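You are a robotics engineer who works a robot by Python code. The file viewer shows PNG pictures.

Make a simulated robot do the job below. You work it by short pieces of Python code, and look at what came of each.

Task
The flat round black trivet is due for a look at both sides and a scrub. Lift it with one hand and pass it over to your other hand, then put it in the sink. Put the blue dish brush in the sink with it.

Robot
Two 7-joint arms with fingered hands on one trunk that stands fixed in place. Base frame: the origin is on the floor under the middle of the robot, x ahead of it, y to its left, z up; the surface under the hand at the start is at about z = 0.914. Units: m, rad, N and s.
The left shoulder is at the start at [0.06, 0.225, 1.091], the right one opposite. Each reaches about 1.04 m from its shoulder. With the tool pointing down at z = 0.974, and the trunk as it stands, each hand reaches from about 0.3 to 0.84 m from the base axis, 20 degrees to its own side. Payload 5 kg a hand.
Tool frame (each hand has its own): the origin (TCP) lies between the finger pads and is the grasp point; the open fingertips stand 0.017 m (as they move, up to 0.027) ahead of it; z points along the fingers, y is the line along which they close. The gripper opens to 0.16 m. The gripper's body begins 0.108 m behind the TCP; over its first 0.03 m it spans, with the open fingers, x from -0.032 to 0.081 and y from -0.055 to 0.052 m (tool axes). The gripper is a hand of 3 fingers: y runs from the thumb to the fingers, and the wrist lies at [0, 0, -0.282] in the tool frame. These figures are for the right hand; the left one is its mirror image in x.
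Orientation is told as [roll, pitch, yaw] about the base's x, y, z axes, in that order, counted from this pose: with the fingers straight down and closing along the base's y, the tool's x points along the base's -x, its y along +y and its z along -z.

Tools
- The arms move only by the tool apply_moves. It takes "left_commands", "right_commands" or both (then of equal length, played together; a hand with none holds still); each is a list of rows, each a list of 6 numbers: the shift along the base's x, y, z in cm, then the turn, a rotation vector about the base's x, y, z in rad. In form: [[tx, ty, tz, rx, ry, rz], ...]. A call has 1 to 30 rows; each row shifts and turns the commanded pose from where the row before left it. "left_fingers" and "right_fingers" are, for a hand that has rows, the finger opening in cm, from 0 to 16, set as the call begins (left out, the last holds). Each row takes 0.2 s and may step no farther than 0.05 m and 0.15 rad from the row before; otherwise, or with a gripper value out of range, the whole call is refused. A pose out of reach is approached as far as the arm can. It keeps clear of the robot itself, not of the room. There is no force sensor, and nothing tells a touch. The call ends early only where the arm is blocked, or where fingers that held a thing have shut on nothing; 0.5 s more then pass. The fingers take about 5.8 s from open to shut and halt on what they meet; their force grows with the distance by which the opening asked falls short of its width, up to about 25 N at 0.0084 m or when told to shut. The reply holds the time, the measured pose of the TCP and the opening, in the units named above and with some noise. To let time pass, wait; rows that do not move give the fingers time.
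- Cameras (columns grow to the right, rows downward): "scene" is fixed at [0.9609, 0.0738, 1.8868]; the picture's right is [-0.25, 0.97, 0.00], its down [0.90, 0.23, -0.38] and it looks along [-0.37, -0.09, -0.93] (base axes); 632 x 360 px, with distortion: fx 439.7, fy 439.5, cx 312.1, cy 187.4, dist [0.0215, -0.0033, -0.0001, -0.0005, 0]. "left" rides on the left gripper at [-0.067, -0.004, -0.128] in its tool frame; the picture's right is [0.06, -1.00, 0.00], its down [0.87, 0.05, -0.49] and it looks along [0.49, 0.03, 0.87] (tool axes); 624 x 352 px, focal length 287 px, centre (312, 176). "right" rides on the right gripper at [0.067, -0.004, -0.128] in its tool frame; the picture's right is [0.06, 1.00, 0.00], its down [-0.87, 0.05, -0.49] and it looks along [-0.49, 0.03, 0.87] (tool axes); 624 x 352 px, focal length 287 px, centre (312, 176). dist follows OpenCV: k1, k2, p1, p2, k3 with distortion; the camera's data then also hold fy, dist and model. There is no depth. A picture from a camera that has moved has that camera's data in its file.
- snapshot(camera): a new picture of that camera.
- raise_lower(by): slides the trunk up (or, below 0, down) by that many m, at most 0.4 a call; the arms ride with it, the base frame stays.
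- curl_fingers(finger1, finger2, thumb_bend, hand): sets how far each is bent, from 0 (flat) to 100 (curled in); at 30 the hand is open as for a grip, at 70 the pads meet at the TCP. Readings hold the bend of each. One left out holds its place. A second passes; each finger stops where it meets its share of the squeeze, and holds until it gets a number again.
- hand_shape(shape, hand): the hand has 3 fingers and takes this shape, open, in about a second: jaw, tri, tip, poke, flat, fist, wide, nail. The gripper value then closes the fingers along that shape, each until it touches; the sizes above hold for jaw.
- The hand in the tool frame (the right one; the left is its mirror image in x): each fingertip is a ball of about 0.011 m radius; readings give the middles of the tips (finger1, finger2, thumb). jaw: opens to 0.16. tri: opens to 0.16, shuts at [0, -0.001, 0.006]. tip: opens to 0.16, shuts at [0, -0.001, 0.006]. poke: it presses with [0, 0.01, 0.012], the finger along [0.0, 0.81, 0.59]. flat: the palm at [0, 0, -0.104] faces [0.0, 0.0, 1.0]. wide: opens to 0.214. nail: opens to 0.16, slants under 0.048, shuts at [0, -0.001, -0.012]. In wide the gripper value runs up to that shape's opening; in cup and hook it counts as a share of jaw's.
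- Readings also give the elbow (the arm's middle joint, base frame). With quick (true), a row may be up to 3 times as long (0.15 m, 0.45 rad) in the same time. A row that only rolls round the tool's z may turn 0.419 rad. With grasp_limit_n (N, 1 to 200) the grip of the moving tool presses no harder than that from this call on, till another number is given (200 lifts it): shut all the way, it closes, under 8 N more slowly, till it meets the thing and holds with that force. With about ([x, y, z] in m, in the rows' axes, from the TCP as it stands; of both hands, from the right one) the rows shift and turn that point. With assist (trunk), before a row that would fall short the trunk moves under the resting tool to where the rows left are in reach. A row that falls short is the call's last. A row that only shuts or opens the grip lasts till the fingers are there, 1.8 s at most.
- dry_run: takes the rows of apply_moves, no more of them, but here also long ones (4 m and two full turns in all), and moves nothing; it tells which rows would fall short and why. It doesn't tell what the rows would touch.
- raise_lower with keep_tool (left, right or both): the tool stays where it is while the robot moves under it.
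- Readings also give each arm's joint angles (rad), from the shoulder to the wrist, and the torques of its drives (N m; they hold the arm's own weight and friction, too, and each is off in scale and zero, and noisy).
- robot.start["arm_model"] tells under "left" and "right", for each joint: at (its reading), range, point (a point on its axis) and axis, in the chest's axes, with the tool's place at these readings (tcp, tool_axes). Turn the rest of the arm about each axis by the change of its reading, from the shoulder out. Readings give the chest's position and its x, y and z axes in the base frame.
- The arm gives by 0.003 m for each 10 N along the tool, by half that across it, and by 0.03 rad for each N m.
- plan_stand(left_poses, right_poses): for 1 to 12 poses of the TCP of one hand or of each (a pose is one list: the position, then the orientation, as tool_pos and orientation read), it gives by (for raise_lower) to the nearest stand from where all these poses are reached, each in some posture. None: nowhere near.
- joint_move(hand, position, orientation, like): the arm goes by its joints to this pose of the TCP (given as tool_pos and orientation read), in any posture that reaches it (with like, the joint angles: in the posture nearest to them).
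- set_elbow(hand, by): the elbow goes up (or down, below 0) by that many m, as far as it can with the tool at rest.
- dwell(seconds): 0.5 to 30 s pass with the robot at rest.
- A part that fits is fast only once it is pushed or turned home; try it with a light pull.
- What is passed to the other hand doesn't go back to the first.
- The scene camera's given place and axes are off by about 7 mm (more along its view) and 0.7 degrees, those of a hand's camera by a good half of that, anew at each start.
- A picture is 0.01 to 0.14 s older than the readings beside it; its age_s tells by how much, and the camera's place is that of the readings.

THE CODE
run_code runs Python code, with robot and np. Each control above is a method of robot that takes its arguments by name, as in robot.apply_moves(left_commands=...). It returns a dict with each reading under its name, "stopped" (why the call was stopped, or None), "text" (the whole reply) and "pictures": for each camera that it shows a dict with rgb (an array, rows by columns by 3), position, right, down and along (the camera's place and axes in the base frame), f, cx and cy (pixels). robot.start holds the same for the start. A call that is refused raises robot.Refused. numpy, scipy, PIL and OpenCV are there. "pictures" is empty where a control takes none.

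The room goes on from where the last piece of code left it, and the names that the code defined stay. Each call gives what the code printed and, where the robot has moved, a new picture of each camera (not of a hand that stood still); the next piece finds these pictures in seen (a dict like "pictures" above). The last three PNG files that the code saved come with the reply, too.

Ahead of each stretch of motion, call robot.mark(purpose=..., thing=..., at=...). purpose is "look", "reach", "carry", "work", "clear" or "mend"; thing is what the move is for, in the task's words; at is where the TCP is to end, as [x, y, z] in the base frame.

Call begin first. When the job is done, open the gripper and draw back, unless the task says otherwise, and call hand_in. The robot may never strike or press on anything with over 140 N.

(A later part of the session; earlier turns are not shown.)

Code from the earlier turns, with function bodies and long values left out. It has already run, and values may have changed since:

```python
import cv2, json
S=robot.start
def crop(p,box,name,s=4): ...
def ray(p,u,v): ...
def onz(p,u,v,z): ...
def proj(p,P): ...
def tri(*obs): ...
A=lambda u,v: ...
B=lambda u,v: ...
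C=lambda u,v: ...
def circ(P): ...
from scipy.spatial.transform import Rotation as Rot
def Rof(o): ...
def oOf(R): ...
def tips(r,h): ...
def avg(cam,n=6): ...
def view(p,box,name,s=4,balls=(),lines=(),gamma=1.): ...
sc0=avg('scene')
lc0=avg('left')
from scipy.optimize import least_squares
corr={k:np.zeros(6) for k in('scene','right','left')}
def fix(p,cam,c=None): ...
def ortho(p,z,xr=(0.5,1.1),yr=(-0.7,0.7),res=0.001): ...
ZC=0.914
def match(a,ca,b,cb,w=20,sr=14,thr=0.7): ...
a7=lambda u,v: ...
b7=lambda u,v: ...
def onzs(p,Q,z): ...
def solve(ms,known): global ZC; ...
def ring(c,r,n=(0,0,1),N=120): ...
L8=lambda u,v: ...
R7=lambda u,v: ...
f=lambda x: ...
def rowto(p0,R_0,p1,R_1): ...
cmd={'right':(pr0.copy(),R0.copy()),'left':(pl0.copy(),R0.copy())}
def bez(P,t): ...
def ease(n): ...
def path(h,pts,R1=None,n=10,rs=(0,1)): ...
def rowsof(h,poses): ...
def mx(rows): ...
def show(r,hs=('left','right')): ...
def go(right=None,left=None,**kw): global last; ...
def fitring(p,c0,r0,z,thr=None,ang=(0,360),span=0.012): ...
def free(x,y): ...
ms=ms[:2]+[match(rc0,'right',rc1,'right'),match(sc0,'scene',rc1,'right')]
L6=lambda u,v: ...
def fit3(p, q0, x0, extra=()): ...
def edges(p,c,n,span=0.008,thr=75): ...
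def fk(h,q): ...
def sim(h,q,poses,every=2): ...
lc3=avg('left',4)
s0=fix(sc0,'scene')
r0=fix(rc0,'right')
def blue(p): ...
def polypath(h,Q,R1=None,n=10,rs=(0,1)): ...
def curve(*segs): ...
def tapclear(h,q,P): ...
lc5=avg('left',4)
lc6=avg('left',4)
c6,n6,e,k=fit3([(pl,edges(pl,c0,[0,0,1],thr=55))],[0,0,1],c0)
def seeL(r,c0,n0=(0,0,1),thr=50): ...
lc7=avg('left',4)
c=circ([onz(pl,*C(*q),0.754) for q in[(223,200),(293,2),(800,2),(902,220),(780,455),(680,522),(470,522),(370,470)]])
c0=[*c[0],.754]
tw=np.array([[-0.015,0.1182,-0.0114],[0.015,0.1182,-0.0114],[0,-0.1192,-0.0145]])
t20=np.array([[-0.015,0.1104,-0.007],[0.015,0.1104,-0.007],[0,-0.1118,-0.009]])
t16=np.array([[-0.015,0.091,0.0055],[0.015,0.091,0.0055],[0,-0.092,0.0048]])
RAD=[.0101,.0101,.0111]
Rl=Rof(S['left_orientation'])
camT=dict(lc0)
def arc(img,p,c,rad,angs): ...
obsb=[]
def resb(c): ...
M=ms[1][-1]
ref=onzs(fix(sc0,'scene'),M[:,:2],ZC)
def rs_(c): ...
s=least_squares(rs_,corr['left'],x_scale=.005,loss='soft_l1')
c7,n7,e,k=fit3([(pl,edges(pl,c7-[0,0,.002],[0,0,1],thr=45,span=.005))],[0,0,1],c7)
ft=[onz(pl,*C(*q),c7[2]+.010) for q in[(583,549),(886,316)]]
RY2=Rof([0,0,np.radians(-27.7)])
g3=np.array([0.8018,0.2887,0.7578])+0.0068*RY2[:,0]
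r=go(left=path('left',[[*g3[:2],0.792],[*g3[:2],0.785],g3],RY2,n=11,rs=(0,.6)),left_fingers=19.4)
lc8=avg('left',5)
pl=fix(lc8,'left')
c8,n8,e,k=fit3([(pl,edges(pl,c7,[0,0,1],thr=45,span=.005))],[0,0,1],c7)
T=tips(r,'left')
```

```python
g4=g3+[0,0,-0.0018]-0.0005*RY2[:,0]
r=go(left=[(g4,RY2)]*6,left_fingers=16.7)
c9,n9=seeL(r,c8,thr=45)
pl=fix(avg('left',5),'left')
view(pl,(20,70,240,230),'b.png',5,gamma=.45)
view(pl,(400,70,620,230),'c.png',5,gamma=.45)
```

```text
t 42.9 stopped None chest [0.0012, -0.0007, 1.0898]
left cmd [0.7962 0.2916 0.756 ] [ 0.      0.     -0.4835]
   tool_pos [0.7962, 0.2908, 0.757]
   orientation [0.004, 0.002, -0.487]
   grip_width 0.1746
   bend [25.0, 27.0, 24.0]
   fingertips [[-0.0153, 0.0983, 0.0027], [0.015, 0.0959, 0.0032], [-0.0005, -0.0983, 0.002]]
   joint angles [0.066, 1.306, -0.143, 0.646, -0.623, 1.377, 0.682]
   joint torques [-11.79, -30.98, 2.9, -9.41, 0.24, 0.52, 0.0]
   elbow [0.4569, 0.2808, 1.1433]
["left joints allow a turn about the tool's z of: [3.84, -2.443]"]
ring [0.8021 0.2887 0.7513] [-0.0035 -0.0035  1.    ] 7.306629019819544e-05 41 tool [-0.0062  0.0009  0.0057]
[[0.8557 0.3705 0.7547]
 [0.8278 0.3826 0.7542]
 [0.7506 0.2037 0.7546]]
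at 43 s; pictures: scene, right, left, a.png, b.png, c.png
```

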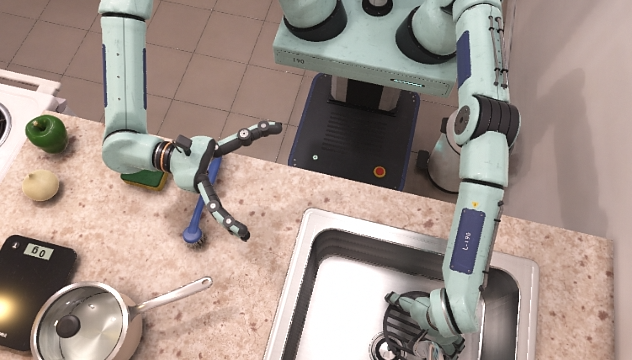

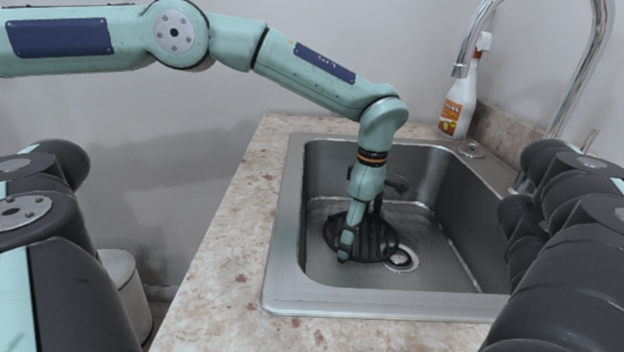

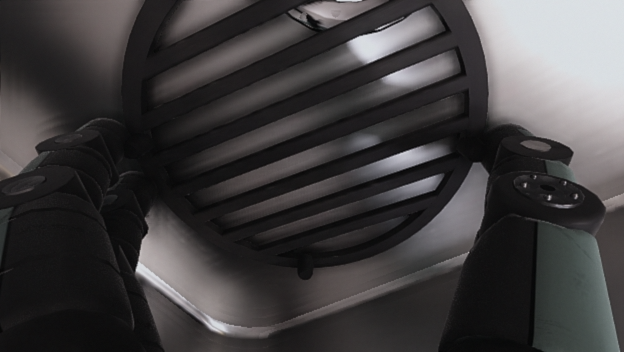

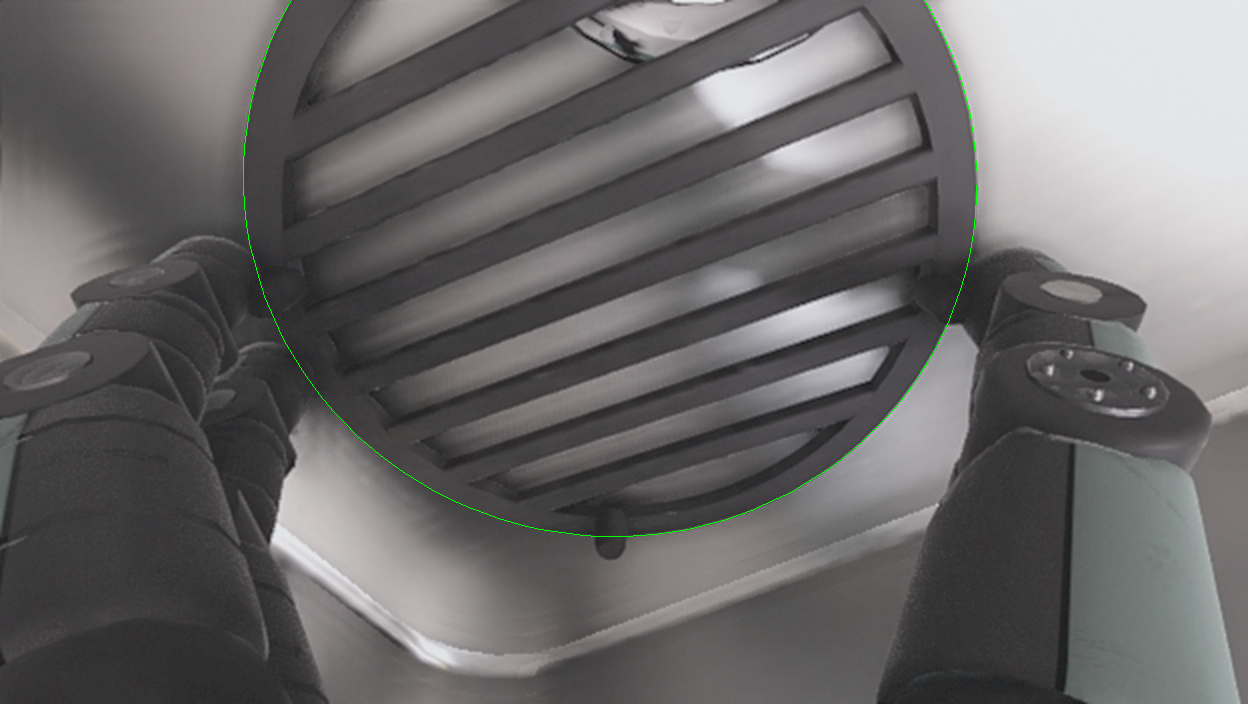

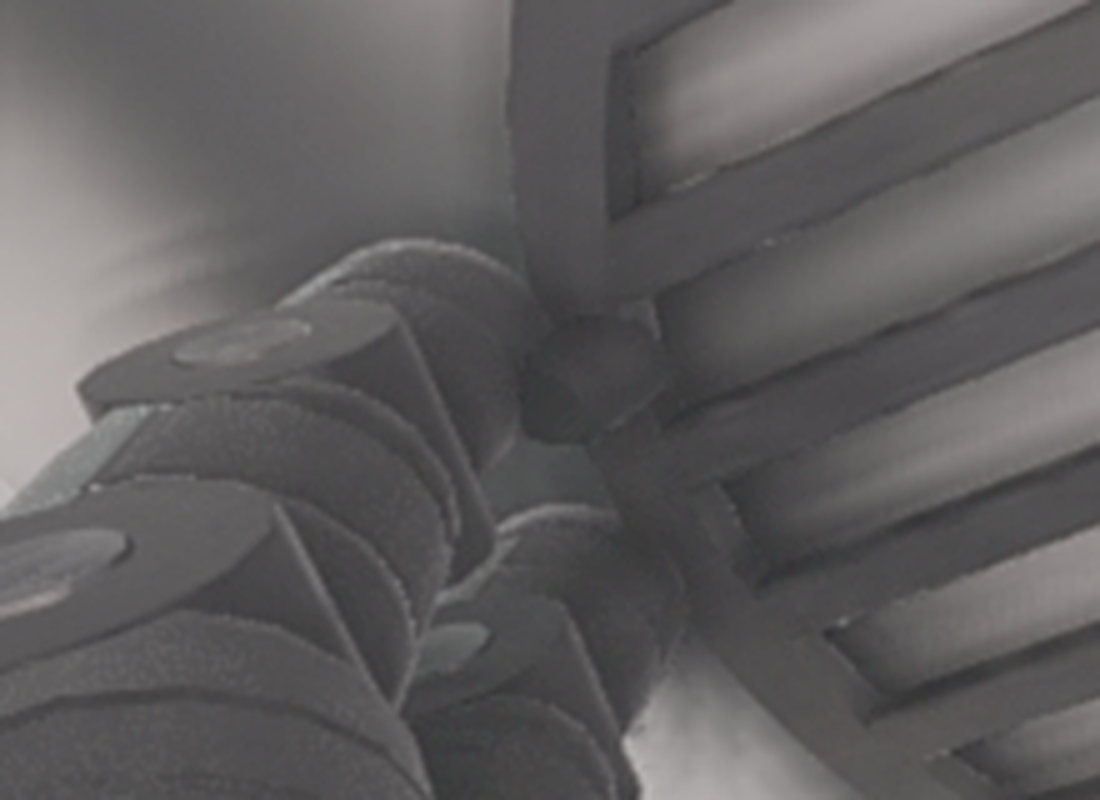

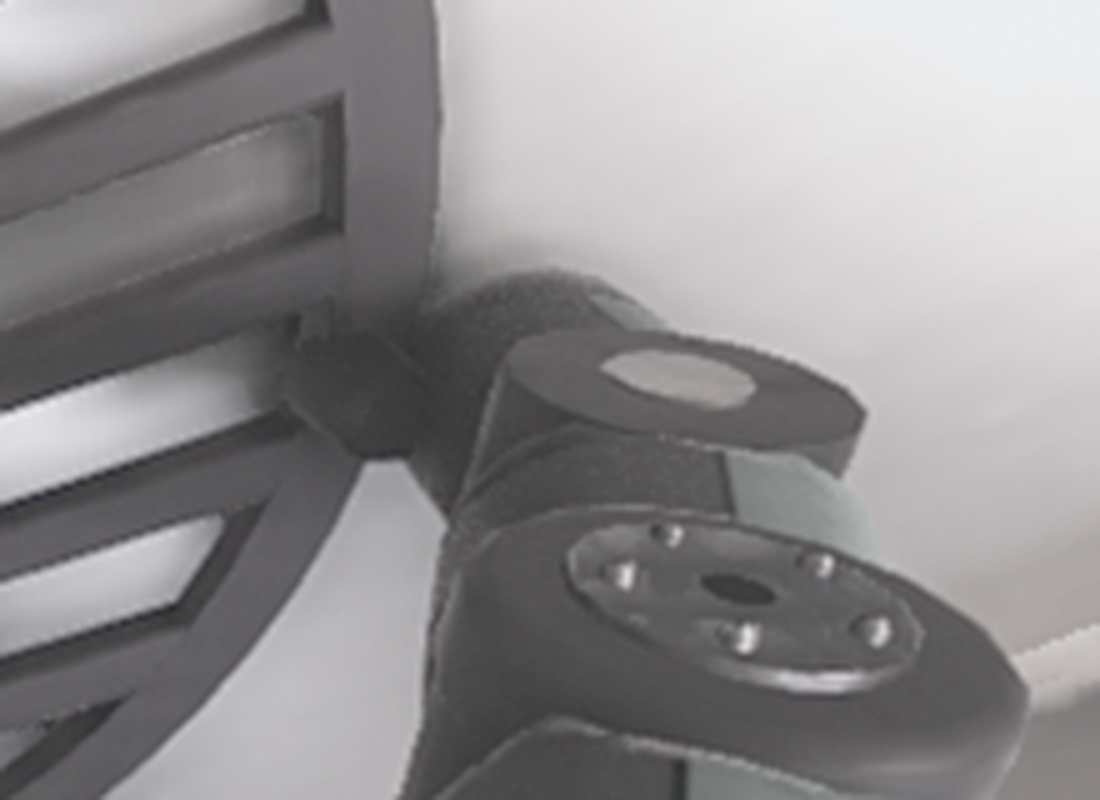

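```python
g5=g4+[-0.022,0.030,0.0015]
robot.mark(purpose='carry',thing='black trivet',at=g5.tolist())
P=path('left',[g4+[0,0,0.04],g5+[0,0,0.04],g5],n=11)
r=go(left=P)
c9,n9=seeL(r,c8+[-.022,.03,0],thr=45)
view(avg('right',5),(295,180,435,285),'b.png',8,gamma=.6)
```

```text
t 44.1 stopped stopped in row 5 (left hand): the held thing left the tool; the commanded pose is now the measured one chest [0.0013, -0.0005, 1.0898]
left cmd [0.7742 0.3216 0.7575] [ 0.      0.     -0.4835]
   tool_pos [0.7885, 0.3022, 0.7841]
   orientation [0.001, 0.0, -0.485]
   grip_width 0.1626
   bend [28.0, 28.0, 30.0]
   fingertips [[-0.0156, 0.093, 0.0047], [0.016, 0.0932, 0.0056], [-0.0001, -0.0982, 0.0017]]
   joint angles [0.061, 1.227, -0.147, 0.733, -0.618, 1.365, 0.682]
   joint torques [-12.84, -33.43, 2.91, -11.15, 0.03, 0.15, -0.07]
   elbow [0.4499, 0.2884, 1.1735]
["left joints allow a turn about the tool's z of: [3.84, -2.618]", 'stopped in row 5 (left hand): the held thing left the tool; the commanded pose is now the measured one']
ring [0.7994 0.3158 0.7412] [0.3937 0.0087 0.9192] 0.0022461468050144345 64 tool [-0.0033  0.017   0.0429]
[[0.8457 0.3772 0.7795]
 [0.8178 0.3921 0.7786]
 [0.7428 0.2153 0.7823]]
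at 44 s; pictures: scene, right, left, a.png, b.png
```

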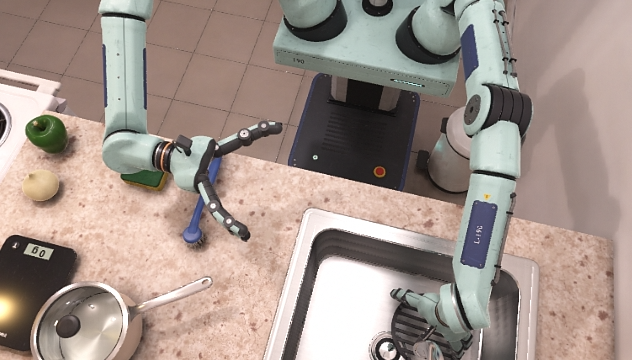

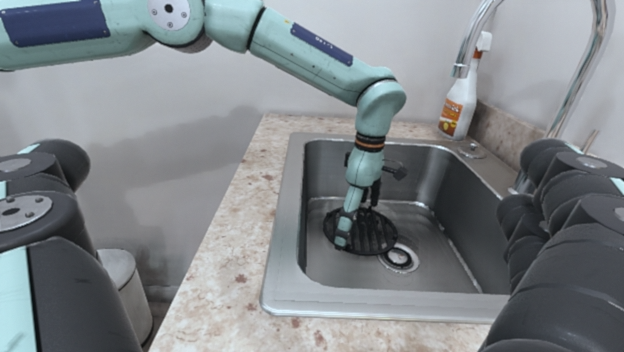

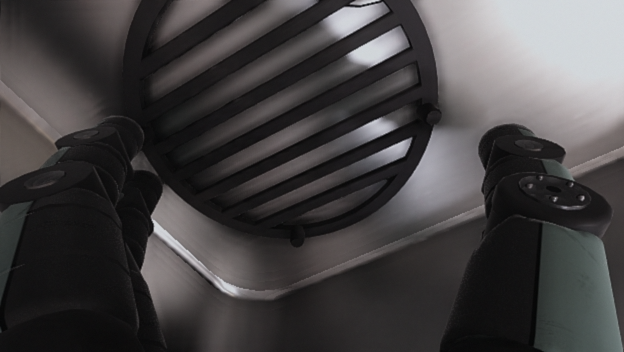

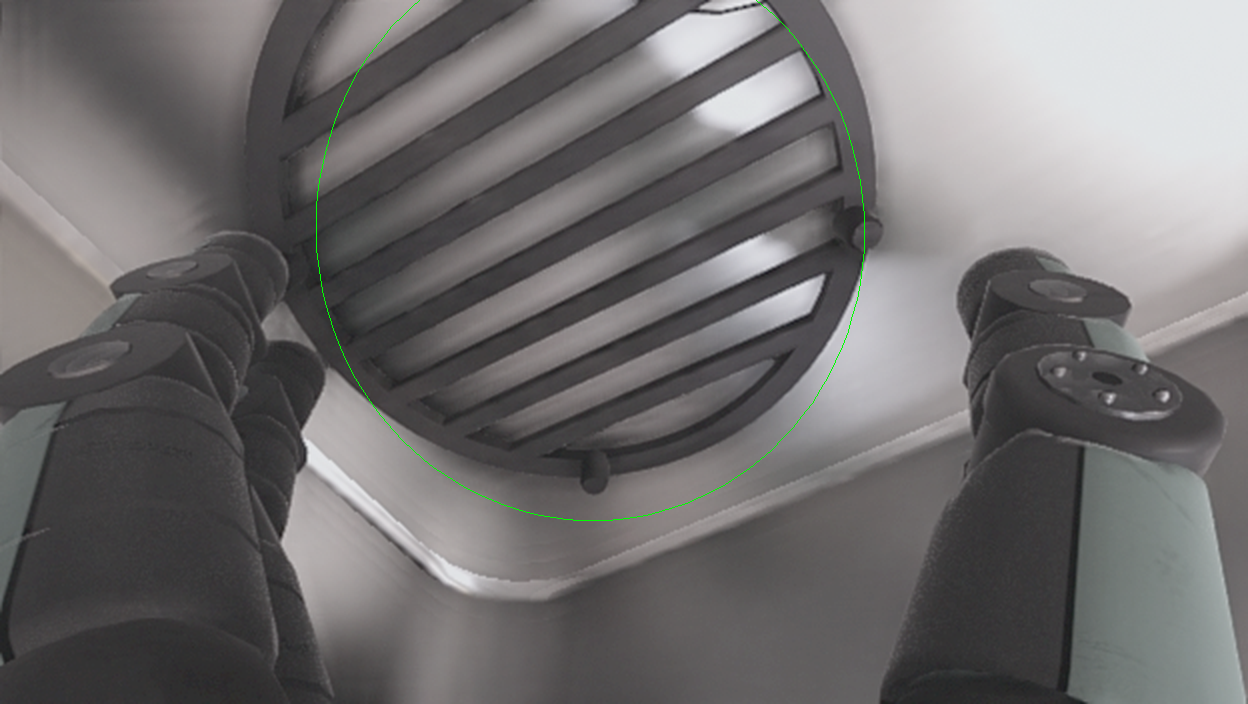

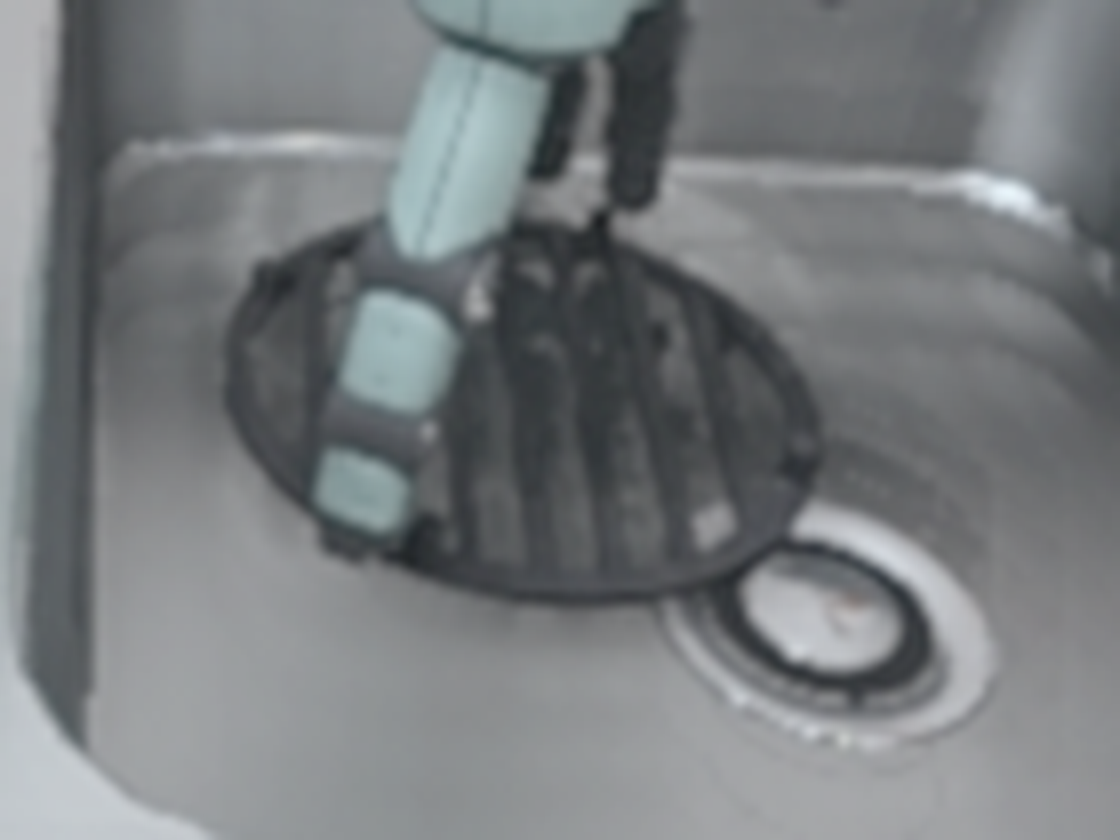

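```python
cmd['left']=(np.array(last['left_tool_pos']),Rof(last['left_orientation']))
lo=[0.65,0.35,1.08]
PL=path('left',[[0.785,0.31,0.93],[0.76,0.33,1.04],lo],n=12);print(mx(rowsof('left',PL)));tapclear('left',None,PL)
RB=Rof([0,0,np.radians(4.9)]);bh=[0.665,-0.2763,1.0]
PR=path('right',[[0.662,-0.24,1.11],bh],RB,n=22);print(mx(rowsof('right',PR)))
d1=robot.dry_run(left_commands=rowsof('left',PL))['text'];d2=robot.dry_run(right_commands=rowsof('right',PR))['text'];print(d1,d2)
assert d1.startswith('every') and d2.startswith('every')
robot.mark(purpose='clear',thing='black trivet',at=lo)
r=go(left=PL)
assert r['stopped'] is None
robot.mark(purpose='reach',thing='blue dish brush',at=[0.665,-0.2763,0.944])
r=go(right=PR,right_fingers=6)
rc6=avg('right',4);sc6=avg('scene',4)
BL=np.array([[0.5465,-0.2855,0.9287],[.615,-.2797,.936],[.66,-.2765,.945],[.72,-.2706,.955],[0.7593,-0.2672,0.9443]])
view(fix(rc6,'right'),(0,0,624,352),'a.png',2,lines=[BL],gamma=.8)
view(fix(sc6,'scene'),(0,0,632,360),'b.png',2,lines=[BL])
```

```text
(np.float64(3.3968542379003805), np.float64(0.0))
[0.7881 0.303  0.7977] cam 0.204 axis 0.130 rim 0.325 lowest 0.798
[0.7842 0.3075 0.8585] cam 0.150 axis 0.133 rim 0.265 lowest 0.858
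[0.7736 0.3147 0.9252] cam 0.105 axis 0.146 rim 0.203 lowest 0.925
[0.7517 0.3245 0.9886] cam 0.104 axis 0.170 rim 0.154 lowest 0.988
[0.7125 0.3365 1.0423] cam 0.142 axis 0.209 rim 0.143 lowest 1.042
[0.6624 0.3477 1.075 ] cam 0.191 axis 0.258 rim 0.174 lowest 1.075
(np.float64(1.0750840036841907), np.float64(0.10512033093320147))
every row is in reach
left fingertips at the last pose, as now bent (base frame): [[0.707, 0.425, 1.075], [0.68, 0.439, 1.075], [0.604, 0.263, 1.078]] every row is in reach
right fingertips at the last pose, as now bent (base frame): [[0.641, -0.166, 1.007], [0.67, -0.163, 1.007], [0.674, -0.386, 1.01]]
t 46.9 stopped None chest [0.001, -0.0005, 1.0898]
left cmd [0.65 0.35 1.08] [ 0.001  0.    -0.485]
   tool_pos [0.6504, 0.3495, 1.0794]
   orientation [0.004, -0.002, -0.486]
   grip_width 0.1647
   bend [28.0, 28.0, 28.0]
   fingertips [[-0.0152, 0.0936, 0.005], [0.0148, 0.0931, 0.0037], [0.0, -0.095, 0.0022]]
   joint angles [-0.106, 0.536, -0.244, 1.239, -0.71, 1.607, 0.553]
   joint torques [-9.23, -22.29, 3.69, -11.02, -0.06, 0.08, 0.0]
   elbow [0.297, 0.3229, 1.4042]
["left joints allow a turn about the tool's z of: [3.665, -4.014]"]
t 51.9 stopped None chest [0.0014, -0.0006, 1.0898]
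right cmd [ 0.665  -0.2763  1.    ] [-0.      0.      0.0855]
   tool_pos [0.6657, -0.2735, 1.0009]
   orientation [-0.008, 0.0, 0.09]
   grip_width 0.06
   bend [55.0, 55.0, 55.0]
   fingertips [[0.0151, 0.0401, 0.007], [-0.0151, 0.0395, 0.0057], [0.0004, -0.0419, 0.0057]]
   joint angles [0.209, 0.653, 0.398, 1.363, -1.063, 1.515, -1.765]
   joint torques [-8.5, -37.41, 8.28, -5.96, -0.02, 0.18, 0.16]
   elbow [0.3293, -0.3643, 1.355]
["right joints allow a turn about the tool's z of: [6.283, -1.222]"]
at 52 s; pictures: scene, right, left, a.png, b.png
```

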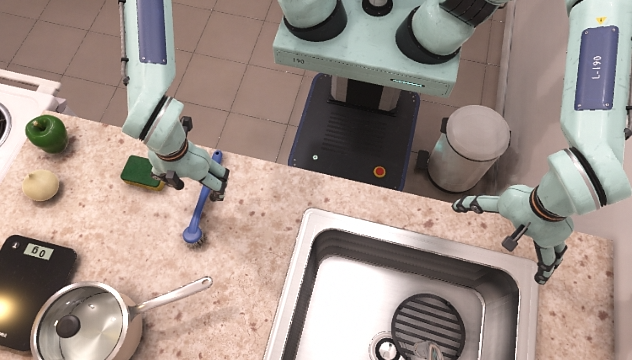

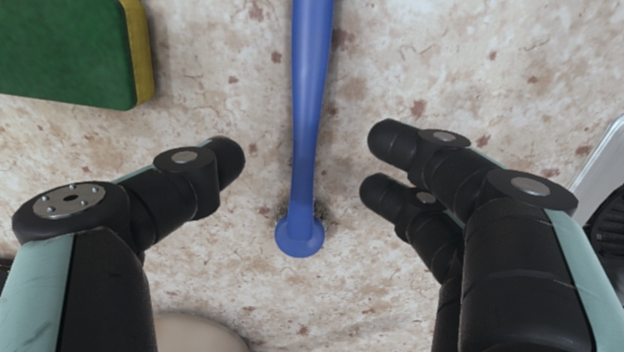

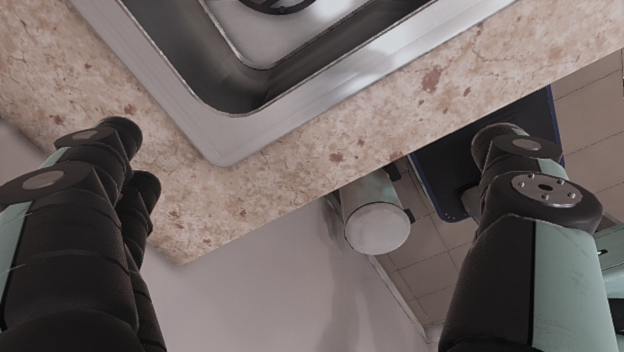

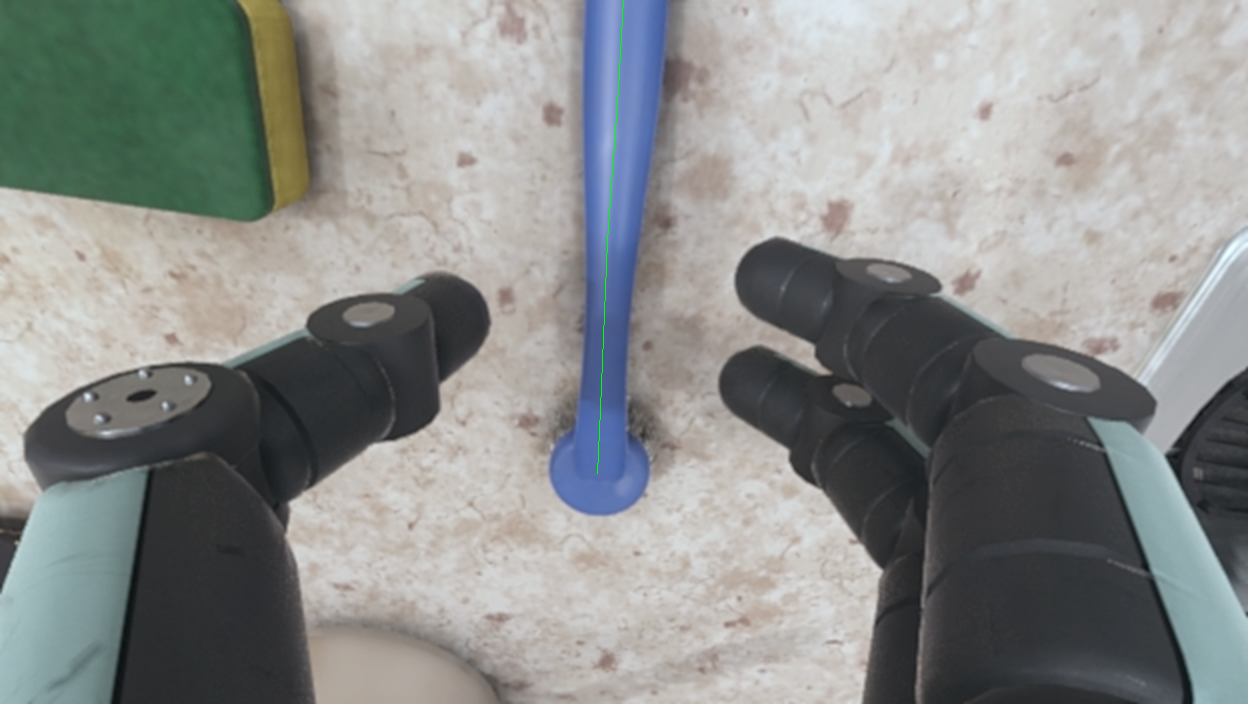

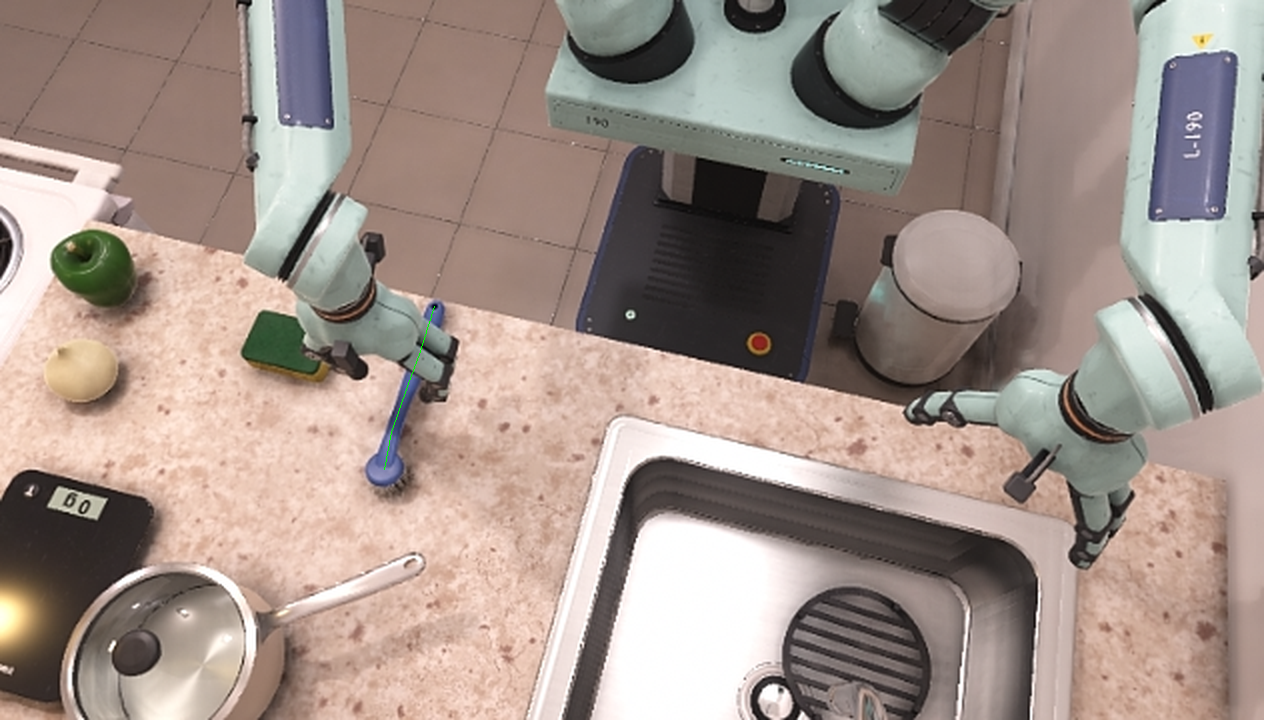

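```python
RB2=Rof([0,np.radians(-13),np.radians(4.9)]);gb=np.array([0.6587,-0.2778,0.9412])
robot.mark(purpose='reach',thing='blue dish brush',at=gb.tolist())
r=go(right=path('right',[gb],RB2,n=6),right_fingers=4.2);print(tips(r,'right'))
assert r['stopped'] is None
r=go(right=[cmd['right']],right_fingers=0,grasp_limit_n=15);print(tips(r,'right'))
rc7=avg('right',3)
view(fix(rc7,'right'),(150,0,470,352),'a.png',3,gamma=.7)
view(fix(avg('scene',3),'scene'),(120,130,280,260),'b.png',6)
```

```text
t 53.5 stopped None chest [0.0011, -0.0006, 1.0898]
right cmd [ 0.6587 -0.2778  0.9412] [-0.     -0.2269  0.0855]
   tool_pos [0.6586, -0.2763, 0.9434]
   orientation [-0.001, -0.226, 0.085]
   grip_width 0.0414
   bend [60.0, 60.0, 60.0]
   fingertips [[0.0152, 0.0305, 0.0058], [-0.0151, 0.0307, 0.0059], [0.0, -0.0332, 0.005]]
   joint angles [0.328, 0.56, 0.426, 1.719, -1.042, 0.965, -1.41]
   joint torques [-6.99, -34.0, 10.17, -5.6, 0.08, 0.02, -0.05]
   elbow [0.2942, -0.3926, 1.3714]
["right joints allow a turn about the tool's z of: [6.283, -1.571]"]
[[ 0.6426 -0.2471  0.9343]
 [ 0.672  -0.2444  0.941 ]
 [ 0.6625 -0.3093  0.9386]]
t 55.6 stopped None chest [0.0012, -0.0006, 1.0898]
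right cmd [ 0.6587 -0.2778  0.9412] [-0.     -0.2269  0.0855]
   tool_pos [0.6587, -0.2764, 0.9433]
   orientation [0.0, -0.224, 0.085]
   grip_width 0.014
   bend [66.0, 67.0, 67.0]
   fingertips [[0.015, 0.0194, 0.006], [-0.0156, 0.0179, 0.0065], [0.0002, -0.0179, 0.0057]]
   joint angles [0.328, 0.56, 0.428, 1.717, -1.042, 0.967, -1.412]
   joint torques [-7.53, -32.72, 9.44, -6.34, -0.08, 0.0, 0.06]
   elbow [0.2942, -0.3926, 1.3714]
["right joints allow a turn about the tool's z of: [6.283, -1.571]"]
[[ 0.6438 -0.2582  0.9341]
 [ 0.6738 -0.2572  0.9404]
 [ 0.6613 -0.2941  0.9377]]
at 56 s; pictures: scene, right, a.png, b.png
```

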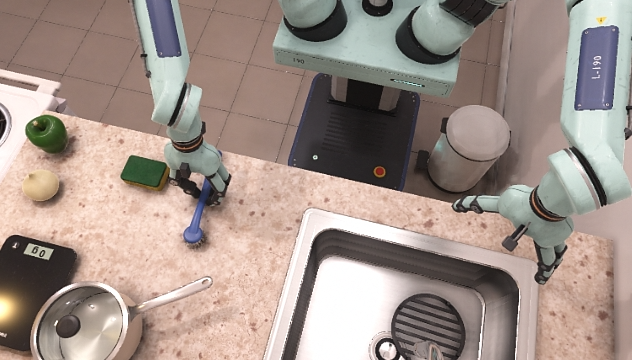

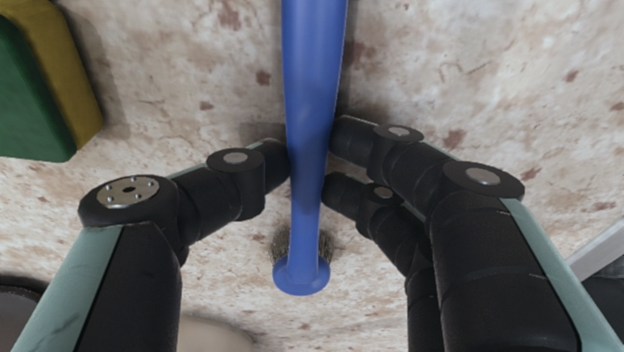

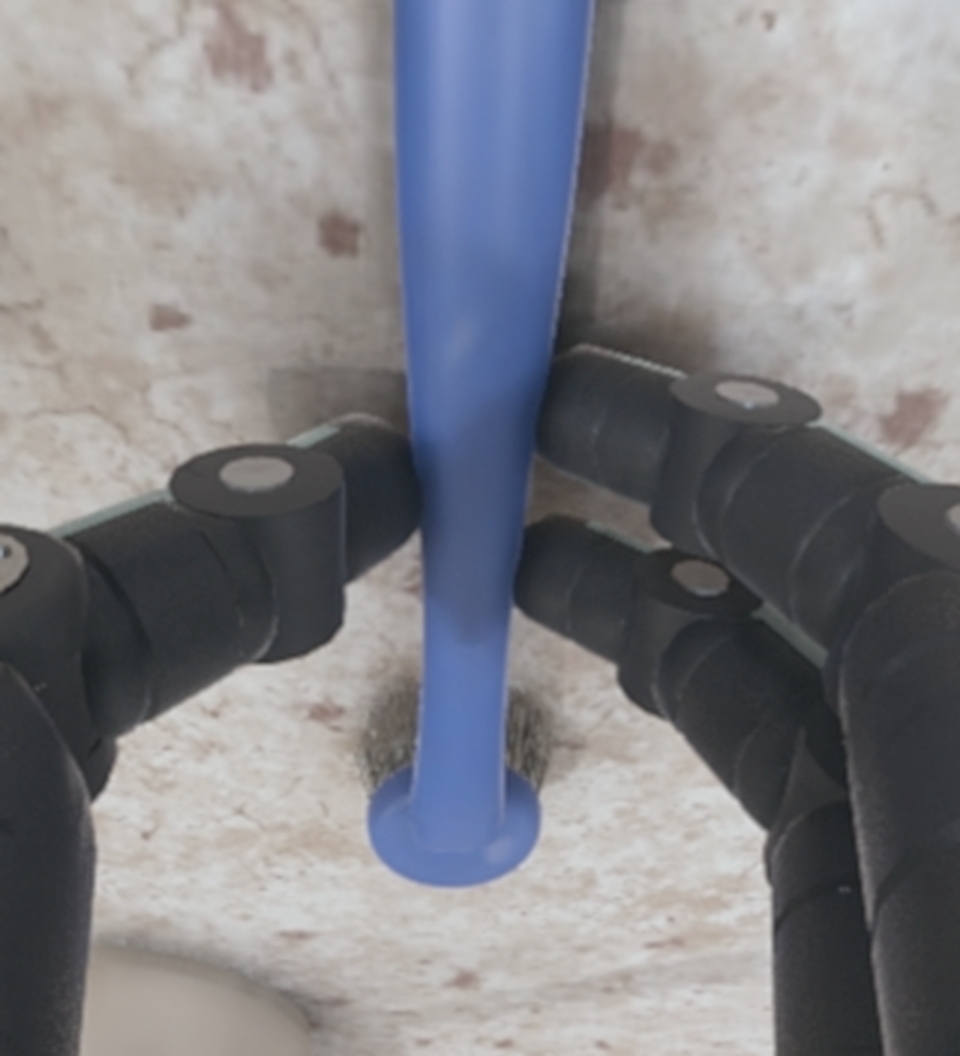

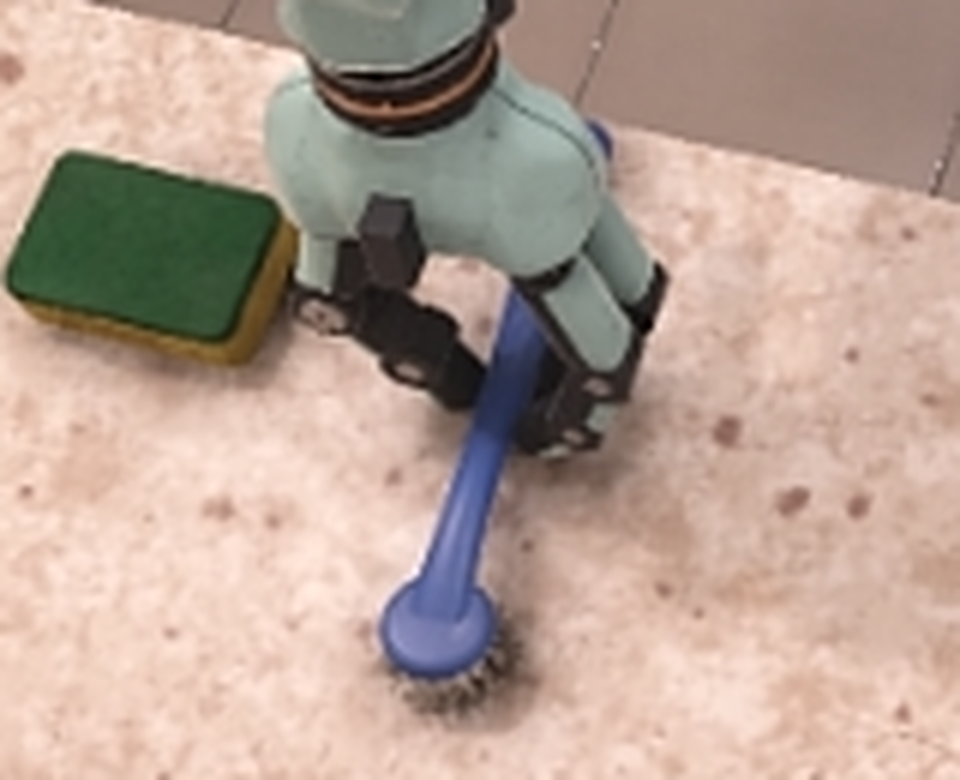

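```python
PH=tri((s0,*C(416,562)),(r0,*C(708,638)));print('pan handle tip',PH)
Rr=Rof(last['right_orientation']);pr=np.array(last['right_tool_pos'])
brushW=np.array([[.535,-.2865,.921],[.55,-.285,.914],[.759,-.267,.914],[.781,-.265,.914],[.759,-.289,.914],[.759,-.245,.914],[.78,-.265,.948]])
brushT=(brushW-pr)@Rr
handT=np.array([[x,y,z] for x in(-.03,.03) for y,z in[(.09,-.05),(-.09,-.05),(.065,-.11),(-.065,-.11),(.06,-.16),(-.06,-.16)]]+[[.09,y,z] for y in(-.02,.02) for z in(-.115,-.16)]+[[.045*np.cos(a),.045*np.sin(a),z] for a in np.arange(0,6.28,.8) for z in(-.19,-.24)])
def clear(X):
    x,y,z=X.T;qx=np.abs(x-.845)-(.182-.05);qy=np.abs(y-.224)-(.228-.05)
    din=-(np.hypot(np.maximum(qx,0),np.maximum(qy,0))+np.minimum(np.maximum(qx,qy),0)-.05)-np.clip(.917-z,0,1)*.06
    return np.where(z>.917,np.hypot(np.maximum(din,0),z-.917),din).min()
ax=Rot.from_euler('z',4.9,degrees=True)
RS=(Rot.from_euler('z',-10,degrees=True)*Rot.from_euler('y',-2,degrees=True)*Rot.from_euler('x',11,degrees=True)*ax.inv()).as_matrix()@RB2
BP=np.array([0.818,0.125,0.779])
Q=curve([gb,gb+[0,0,.075],[.66,-.24,1.01],[.68,-.13,1.01]],[[.68,-.13,1.01],[.715,.05,1.01],[.818,.125,1.04],[.818,.125,.90]],[[.818,.125,.90],BP+[0,0,.02]])
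PR=polypath('right',Q,RS,n=26,rs=(.1,.7));print(mx(rowsof('right',PR)))
for p,Rm in PR[::2]+[(BP,RS)]:
    b=p+brushT@Rm.T;print(p,'hand %.3f brush %.3f pan %.3f'%(clear(p+handT@Rm.T),clear(b),np.linalg.norm(b-PH[0],axis=1).min()))
print(BP+brushT@RS.T)
q=sim('right',last['right_joint angles'],PR+[(BP,RS)],every=3)
print(robot.dry_run(right_commands=rowsof('right',PR+[(BP,RS)]))['text'])
```

```text
pan handle tip (array([ 0.8574, -0.1799,  1.0135]), [0.001352272431508618, 0.0013522724315086125])
(np.float64(2.6987728289308954), np.float64(0.02689139644795516))
[ 0.6587 -0.2775  0.952 ] hand 0.077 brush 0.005 pan 0.129
[ 0.6601 -0.2602  0.9958] hand 0.121 brush 0.049 pan 0.103
[ 0.6668 -0.2093  1.0094] hand 0.132 brush 0.062 pan 0.073
[ 0.6754 -0.156   1.0101] hand 0.129 brush 0.062 pan 0.066
[ 0.6859 -0.1031  1.0102] hand 0.126 brush 0.061 pan 0.089
[ 0.7014 -0.0514  1.0115] hand 0.125 brush 0.062 pan 0.123
[ 0.7222 -0.0016  1.0127] hand 0.123 brush 0.063 pan 0.158
[0.7486 0.0453 1.0109] hand 0.119 brush 0.061 pan 0.198
[0.7798 0.0874 0.999 ] hand 0.105 brush 0.051 pan 0.240
[0.8075 0.1162 0.9642] hand 0.077 brush 0.032 pan 0.279
[0.8177 0.1248 0.9123] hand 0.044 brush 0.032 pan 0.307
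[0.818  0.125  0.8584] hand 0.027 brush 0.029 pan 0.329
[0.818  0.125  0.8098] hand 0.025 brush 0.026 pan 0.353
[0.818 0.125 0.779] hand 0.020 brush 0.025 pan 0.371
[[0.6975 0.1511 0.7525]
 [0.7129 0.1499 0.7463]
 [0.9193 0.1136 0.7542]
 [0.9411 0.1099 0.7551]
 [0.9139 0.0927 0.75  ]
 [0.9247 0.1345 0.7585]
 [0.9377 0.104  0.7884]]
right 0 [ 0.33  0.55  0.43  1.71 -1.03  0.99 -1.43] elbow [ 0.29 -0.39  1.37] wrist [ 0.6  -0.28  1.23] sv 0.167 err 0.0000
right 3 [ 0.24  0.52  0.46  1.64 -1.02  1.12 -1.43] elbow [ 0.29 -0.37  1.39] wrist [ 0.6  -0.24  1.28] sv 0.164 err 0.0000
right 6 [ 0.11  0.59  0.46  1.6  -1.05  1.13 -1.24] elbow [ 0.31 -0.34  1.38] wrist [ 0.61 -0.17  1.28] sv 0.161 err 0.0000
right 9 [-0.02  0.69  0.45  1.5  -1.07  1.15 -1.08] elbow [ 0.34 -0.3   1.37] wrist [ 0.62 -0.1   1.28] sv 0.153 err 0.0000
right 12 [-0.15  0.83  0.43  1.31 -1.1   1.21 -1.  ] elbow [ 0.37 -0.25  1.34] wrist [ 0.65 -0.03  1.28] sv 0.135 err 0.0000
right 15 [-0.27  1.02  0.41  1.   -1.12  1.31 -1.03] elbow [ 0.4  -0.18  1.3 ] wrist [0.68 0.03 1.27] sv 0.101 err 0.0000
right 18 [-0.36  1.28  0.38  0.57 -1.13  1.42 -1.16] elbow [ 0.42 -0.11  1.22] wrist [0.73 0.08 1.23] sv 0.049 err 0.0000
right 21 [-0.34  1.41  0.38  0.53 -1.13  1.32 -1.12] elbow [ 0.43 -0.1   1.17] wrist [0.74 0.09 1.15] sv 0.044 err 0.0000
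right 24 [-0.3   1.49  0.39  0.57 -1.13  1.18 -1.04] elbow [ 0.44 -0.1   1.14] wrist [0.74 0.09 1.08] sv 0.049 err 0.0000
right 26 [-0.29  1.53  0.39  0.55 -1.13  1.14 -1.03] elbow [ 0.44 -0.1   1.12] wrist [0.74 0.09 1.05] sv 0.046 err 0.0000
every row is in reach
right fingertips at the last pose, as now bent (base frame): [[0.809, 0.149, 0.774], [0.837, 0.142, 0.781], [0.816, 0.11, 0.771]]
at 56 s; pictures: scene
```

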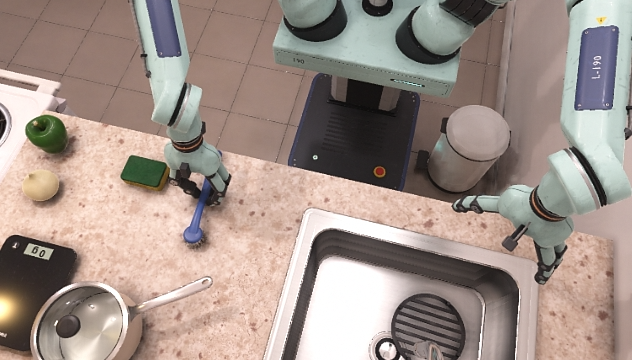

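```python
RS=(Rot.from_euler('z',-10,degrees=True)*Rot.from_euler('y',-1,degrees=True)*Rot.from_euler('x',9,degrees=True)*ax.inv()).as_matrix()@RB2
BP=np.array([0.816,0.12,0.776])
robot.mark(purpose='carry',thing='blue dish brush',at=BP.tolist())
r=go(right=path('right',[gb+[0,0,.04],[.66,-.265,.995]],n=5))
rc8=avg('right',3)
for im in(rc7,rc8):
    m=blue(im);m[:,:250]=0;m[:,370:]=0;v,u=np.nonzero(m);print(v.max(),m[5].sum(),m[160].sum(),m.sum())
view(rc8,(150,0,470,352),'a.png',3,gamma=.7)
```

```text
t 57.0 stopped None chest [0.0013, -0.0005, 1.0898]
right cmd [ 0.66  -0.265  0.995] [-0.     -0.2269  0.0855]
   tool_pos [0.6603, -0.2628, 0.9949]
   orientation [-0.001, -0.224, 0.085]
   grip_width 0.0141
   bend [66.0, 67.0, 67.0]
   fingertips [[0.015, 0.0194, 0.006], [-0.0156, 0.0179, 0.0065], [0.0002, -0.0179, 0.0057]]
   joint angles [0.284, 0.51, 0.449, 1.66, -1.012, 1.094, -1.484]
   joint torques [-7.83, -33.03, 9.45, -5.96, -0.12, -0.11, 0.09]
   elbow [0.2827, -0.387, 1.388]
["right joints allow a turn about the tool's z of: [6.283, -1.571]"]
295 67 32 13480
295 66 34 13452
at 57 s; pictures: scene, right, a.png
```

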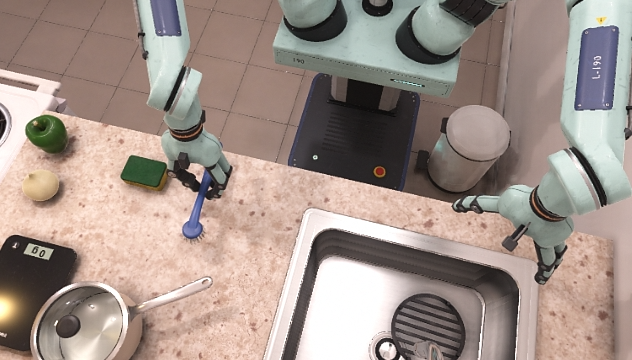

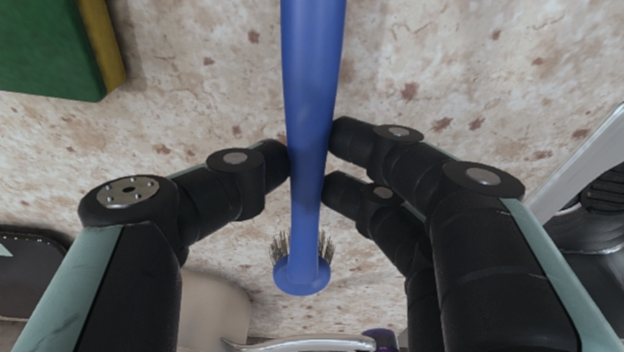

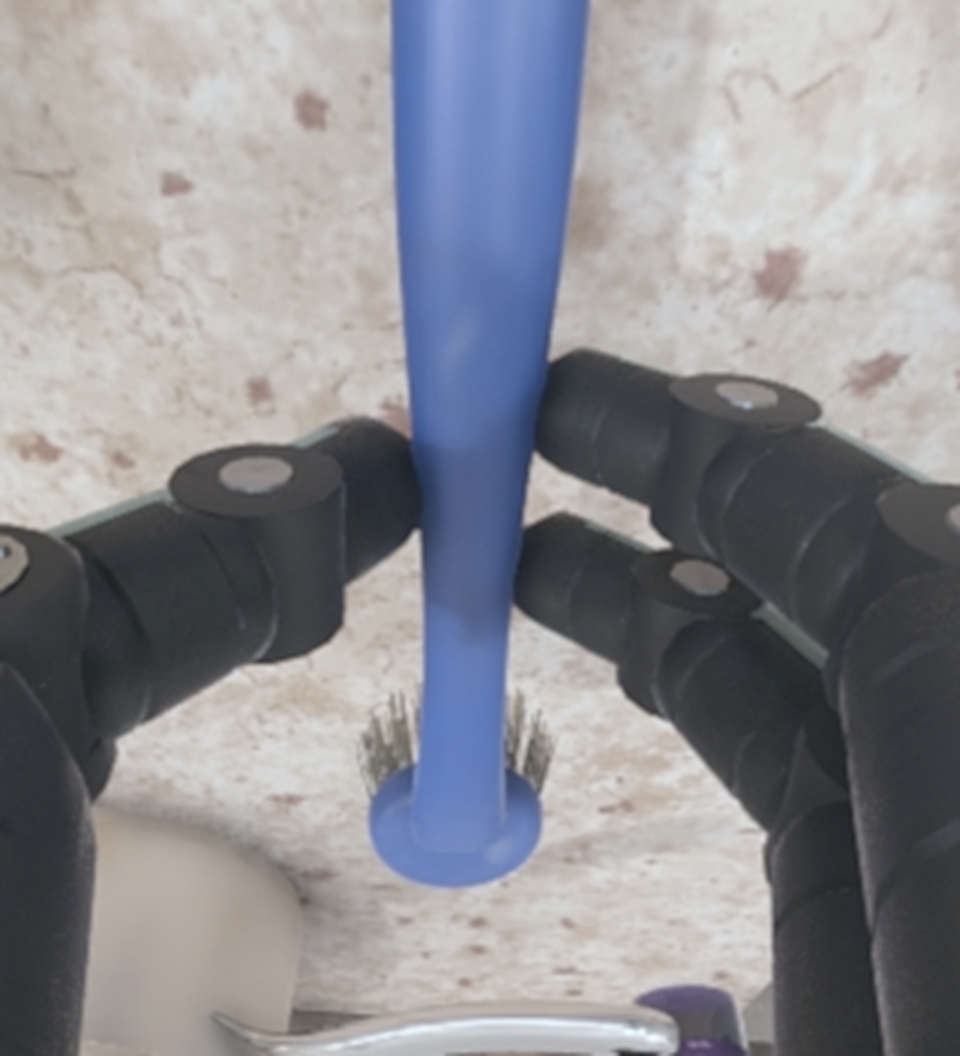

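```python
Q=curve([cmd['right'][0],[.663,-.23,1.01],[.68,-.13,1.01]],[[.68,-.13,1.01],[.715,.05,1.01],[*BP[:2],1.04],[*BP[:2],.90]],[[*BP[:2],.90],BP+[0,0,.009]])
PR=polypath('right',Q,RS,n=24,rs=(0,.65))+[(BP+[0,0,.003],RS),(BP+[0,0,-.001],RS)];print(mx(rowsof('right',PR)))
print('hand',min(clear(p+handT@Rm.T) for p,Rm in PR),'brush',min(clear(p+brushT@Rm.T) for p,Rm in PR));print(BP+brushT@RS.T)
q=sim('right',last['right_joint angles'],PR,every=5)
dr=robot.dry_run(right_commands=rowsof('right',PR))['text'];print(dr);assert dr.startswith('every')
r=go(right=PR)
rc9=avg('right',3)
m=blue(rc9);m[:,:250]=0;m[:,370:]=0;v,u=np.nonzero(m);print(v.max(),m[5].sum(),m[160].sum(),m.sum())
print(np.array(r['right_tool_pos'])+brushT@Rof(r['right_orientation']).T)
view(rc9,(150,0,470,352),'a.png',3,gamma=.7)
```

```text
(np.float64(2.7335601940223553), np.float64(0.02532847994515613))
hand 0.01885517114640907 brush 0.021943092407982864
[[0.6949 0.1454 0.7515]
 [0.7101 0.144  0.745 ]
 [0.9167 0.1077 0.7492]
 [0.9385 0.104  0.7497]
 [0.9112 0.0867 0.7458]
 [0.9222 0.1287 0.7527]
 [0.9359 0.0991 0.7833]]
right 0 [ 0.27  0.52  0.45  1.65 -1.01  1.1  -1.46] elbow [ 0.28 -0.38  1.39] wrist [ 0.6  -0.26  1.27] sv 0.165 err 0.0000
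right 5 [ 0.05  0.63  0.44  1.56 -1.06  1.15 -1.17] elbow [ 0.32 -0.32  1.38] wrist [ 0.61 -0.14  1.28] sv 0.158 err 0.0000
right 10 [-0.18  0.85  0.41  1.26 -1.1   1.26 -1.02] elbow [ 0.38 -0.24  1.34] wrist [ 0.65 -0.02  1.28] sv 0.130 err 0.0000
right 15 [-0.38  1.26  0.36  0.56 -1.14  1.49 -1.2 ] elbow [ 0.42 -0.11  1.23] wrist [0.72 0.08 1.25] sv 0.048 err 0.0000
right 20 [-0.34  1.48  0.37  0.48 -1.13  1.32 -1.14] elbow [ 0.43 -0.09  1.14] wrist [0.74 0.09 1.12] sv 0.037 err 0.0000
right 25 [-0.31  1.58  0.37  0.45 -1.13  1.23 -1.1 ] elbow [ 0.44 -0.08  1.1 ] wrist [0.74 0.09 1.04] sv 0.034 err 0.0000
every row is in reach
right fingertips at the last pose, as now bent (base frame): [[0.807, 0.144, 0.769], [0.835, 0.137, 0.776], [0.814, 0.105, 0.768]]
t 62.7 stopped None chest [0.0013, -0.0005, 1.0897]
right cmd [0.816 0.12  0.775] [ 0.1618 -0.2415 -0.2108]
   tool_pos [0.816, 0.1207, 0.7746]
   orientation [0.161, -0.245, -0.207]
   grip_width 0.014
   bend [66.0, 67.0, 67.0]
   fingertips [[0.0153, 0.0179, 0.0058], [-0.0155, 0.0163, 0.0067], [0.0002, -0.0179, 0.0057]]
   joint angles [-0.318, 1.564, 0.333, 0.475, -1.094, 1.21, -1.093]
   joint torques [-12.26, -48.42, 5.34, -5.92, 0.0, -0.13, 0.02]
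   elbow [0.4388, -0.0839, 1.1062]
["right joints allow a turn about the tool's z of: [4.189, -1.92]"]
295 67 34 13462
[[0.6949 0.1456 0.7497]
 [0.7102 0.1443 0.7432]
 [0.9168 0.1087 0.7482]
 [0.9386 0.1051 0.7487]
 [0.9114 0.0877 0.7447]
 [0.9223 0.1298 0.7516]
 [0.936  0.1003 0.7823]]
at 63 s; pictures: scene, right, a.png
```

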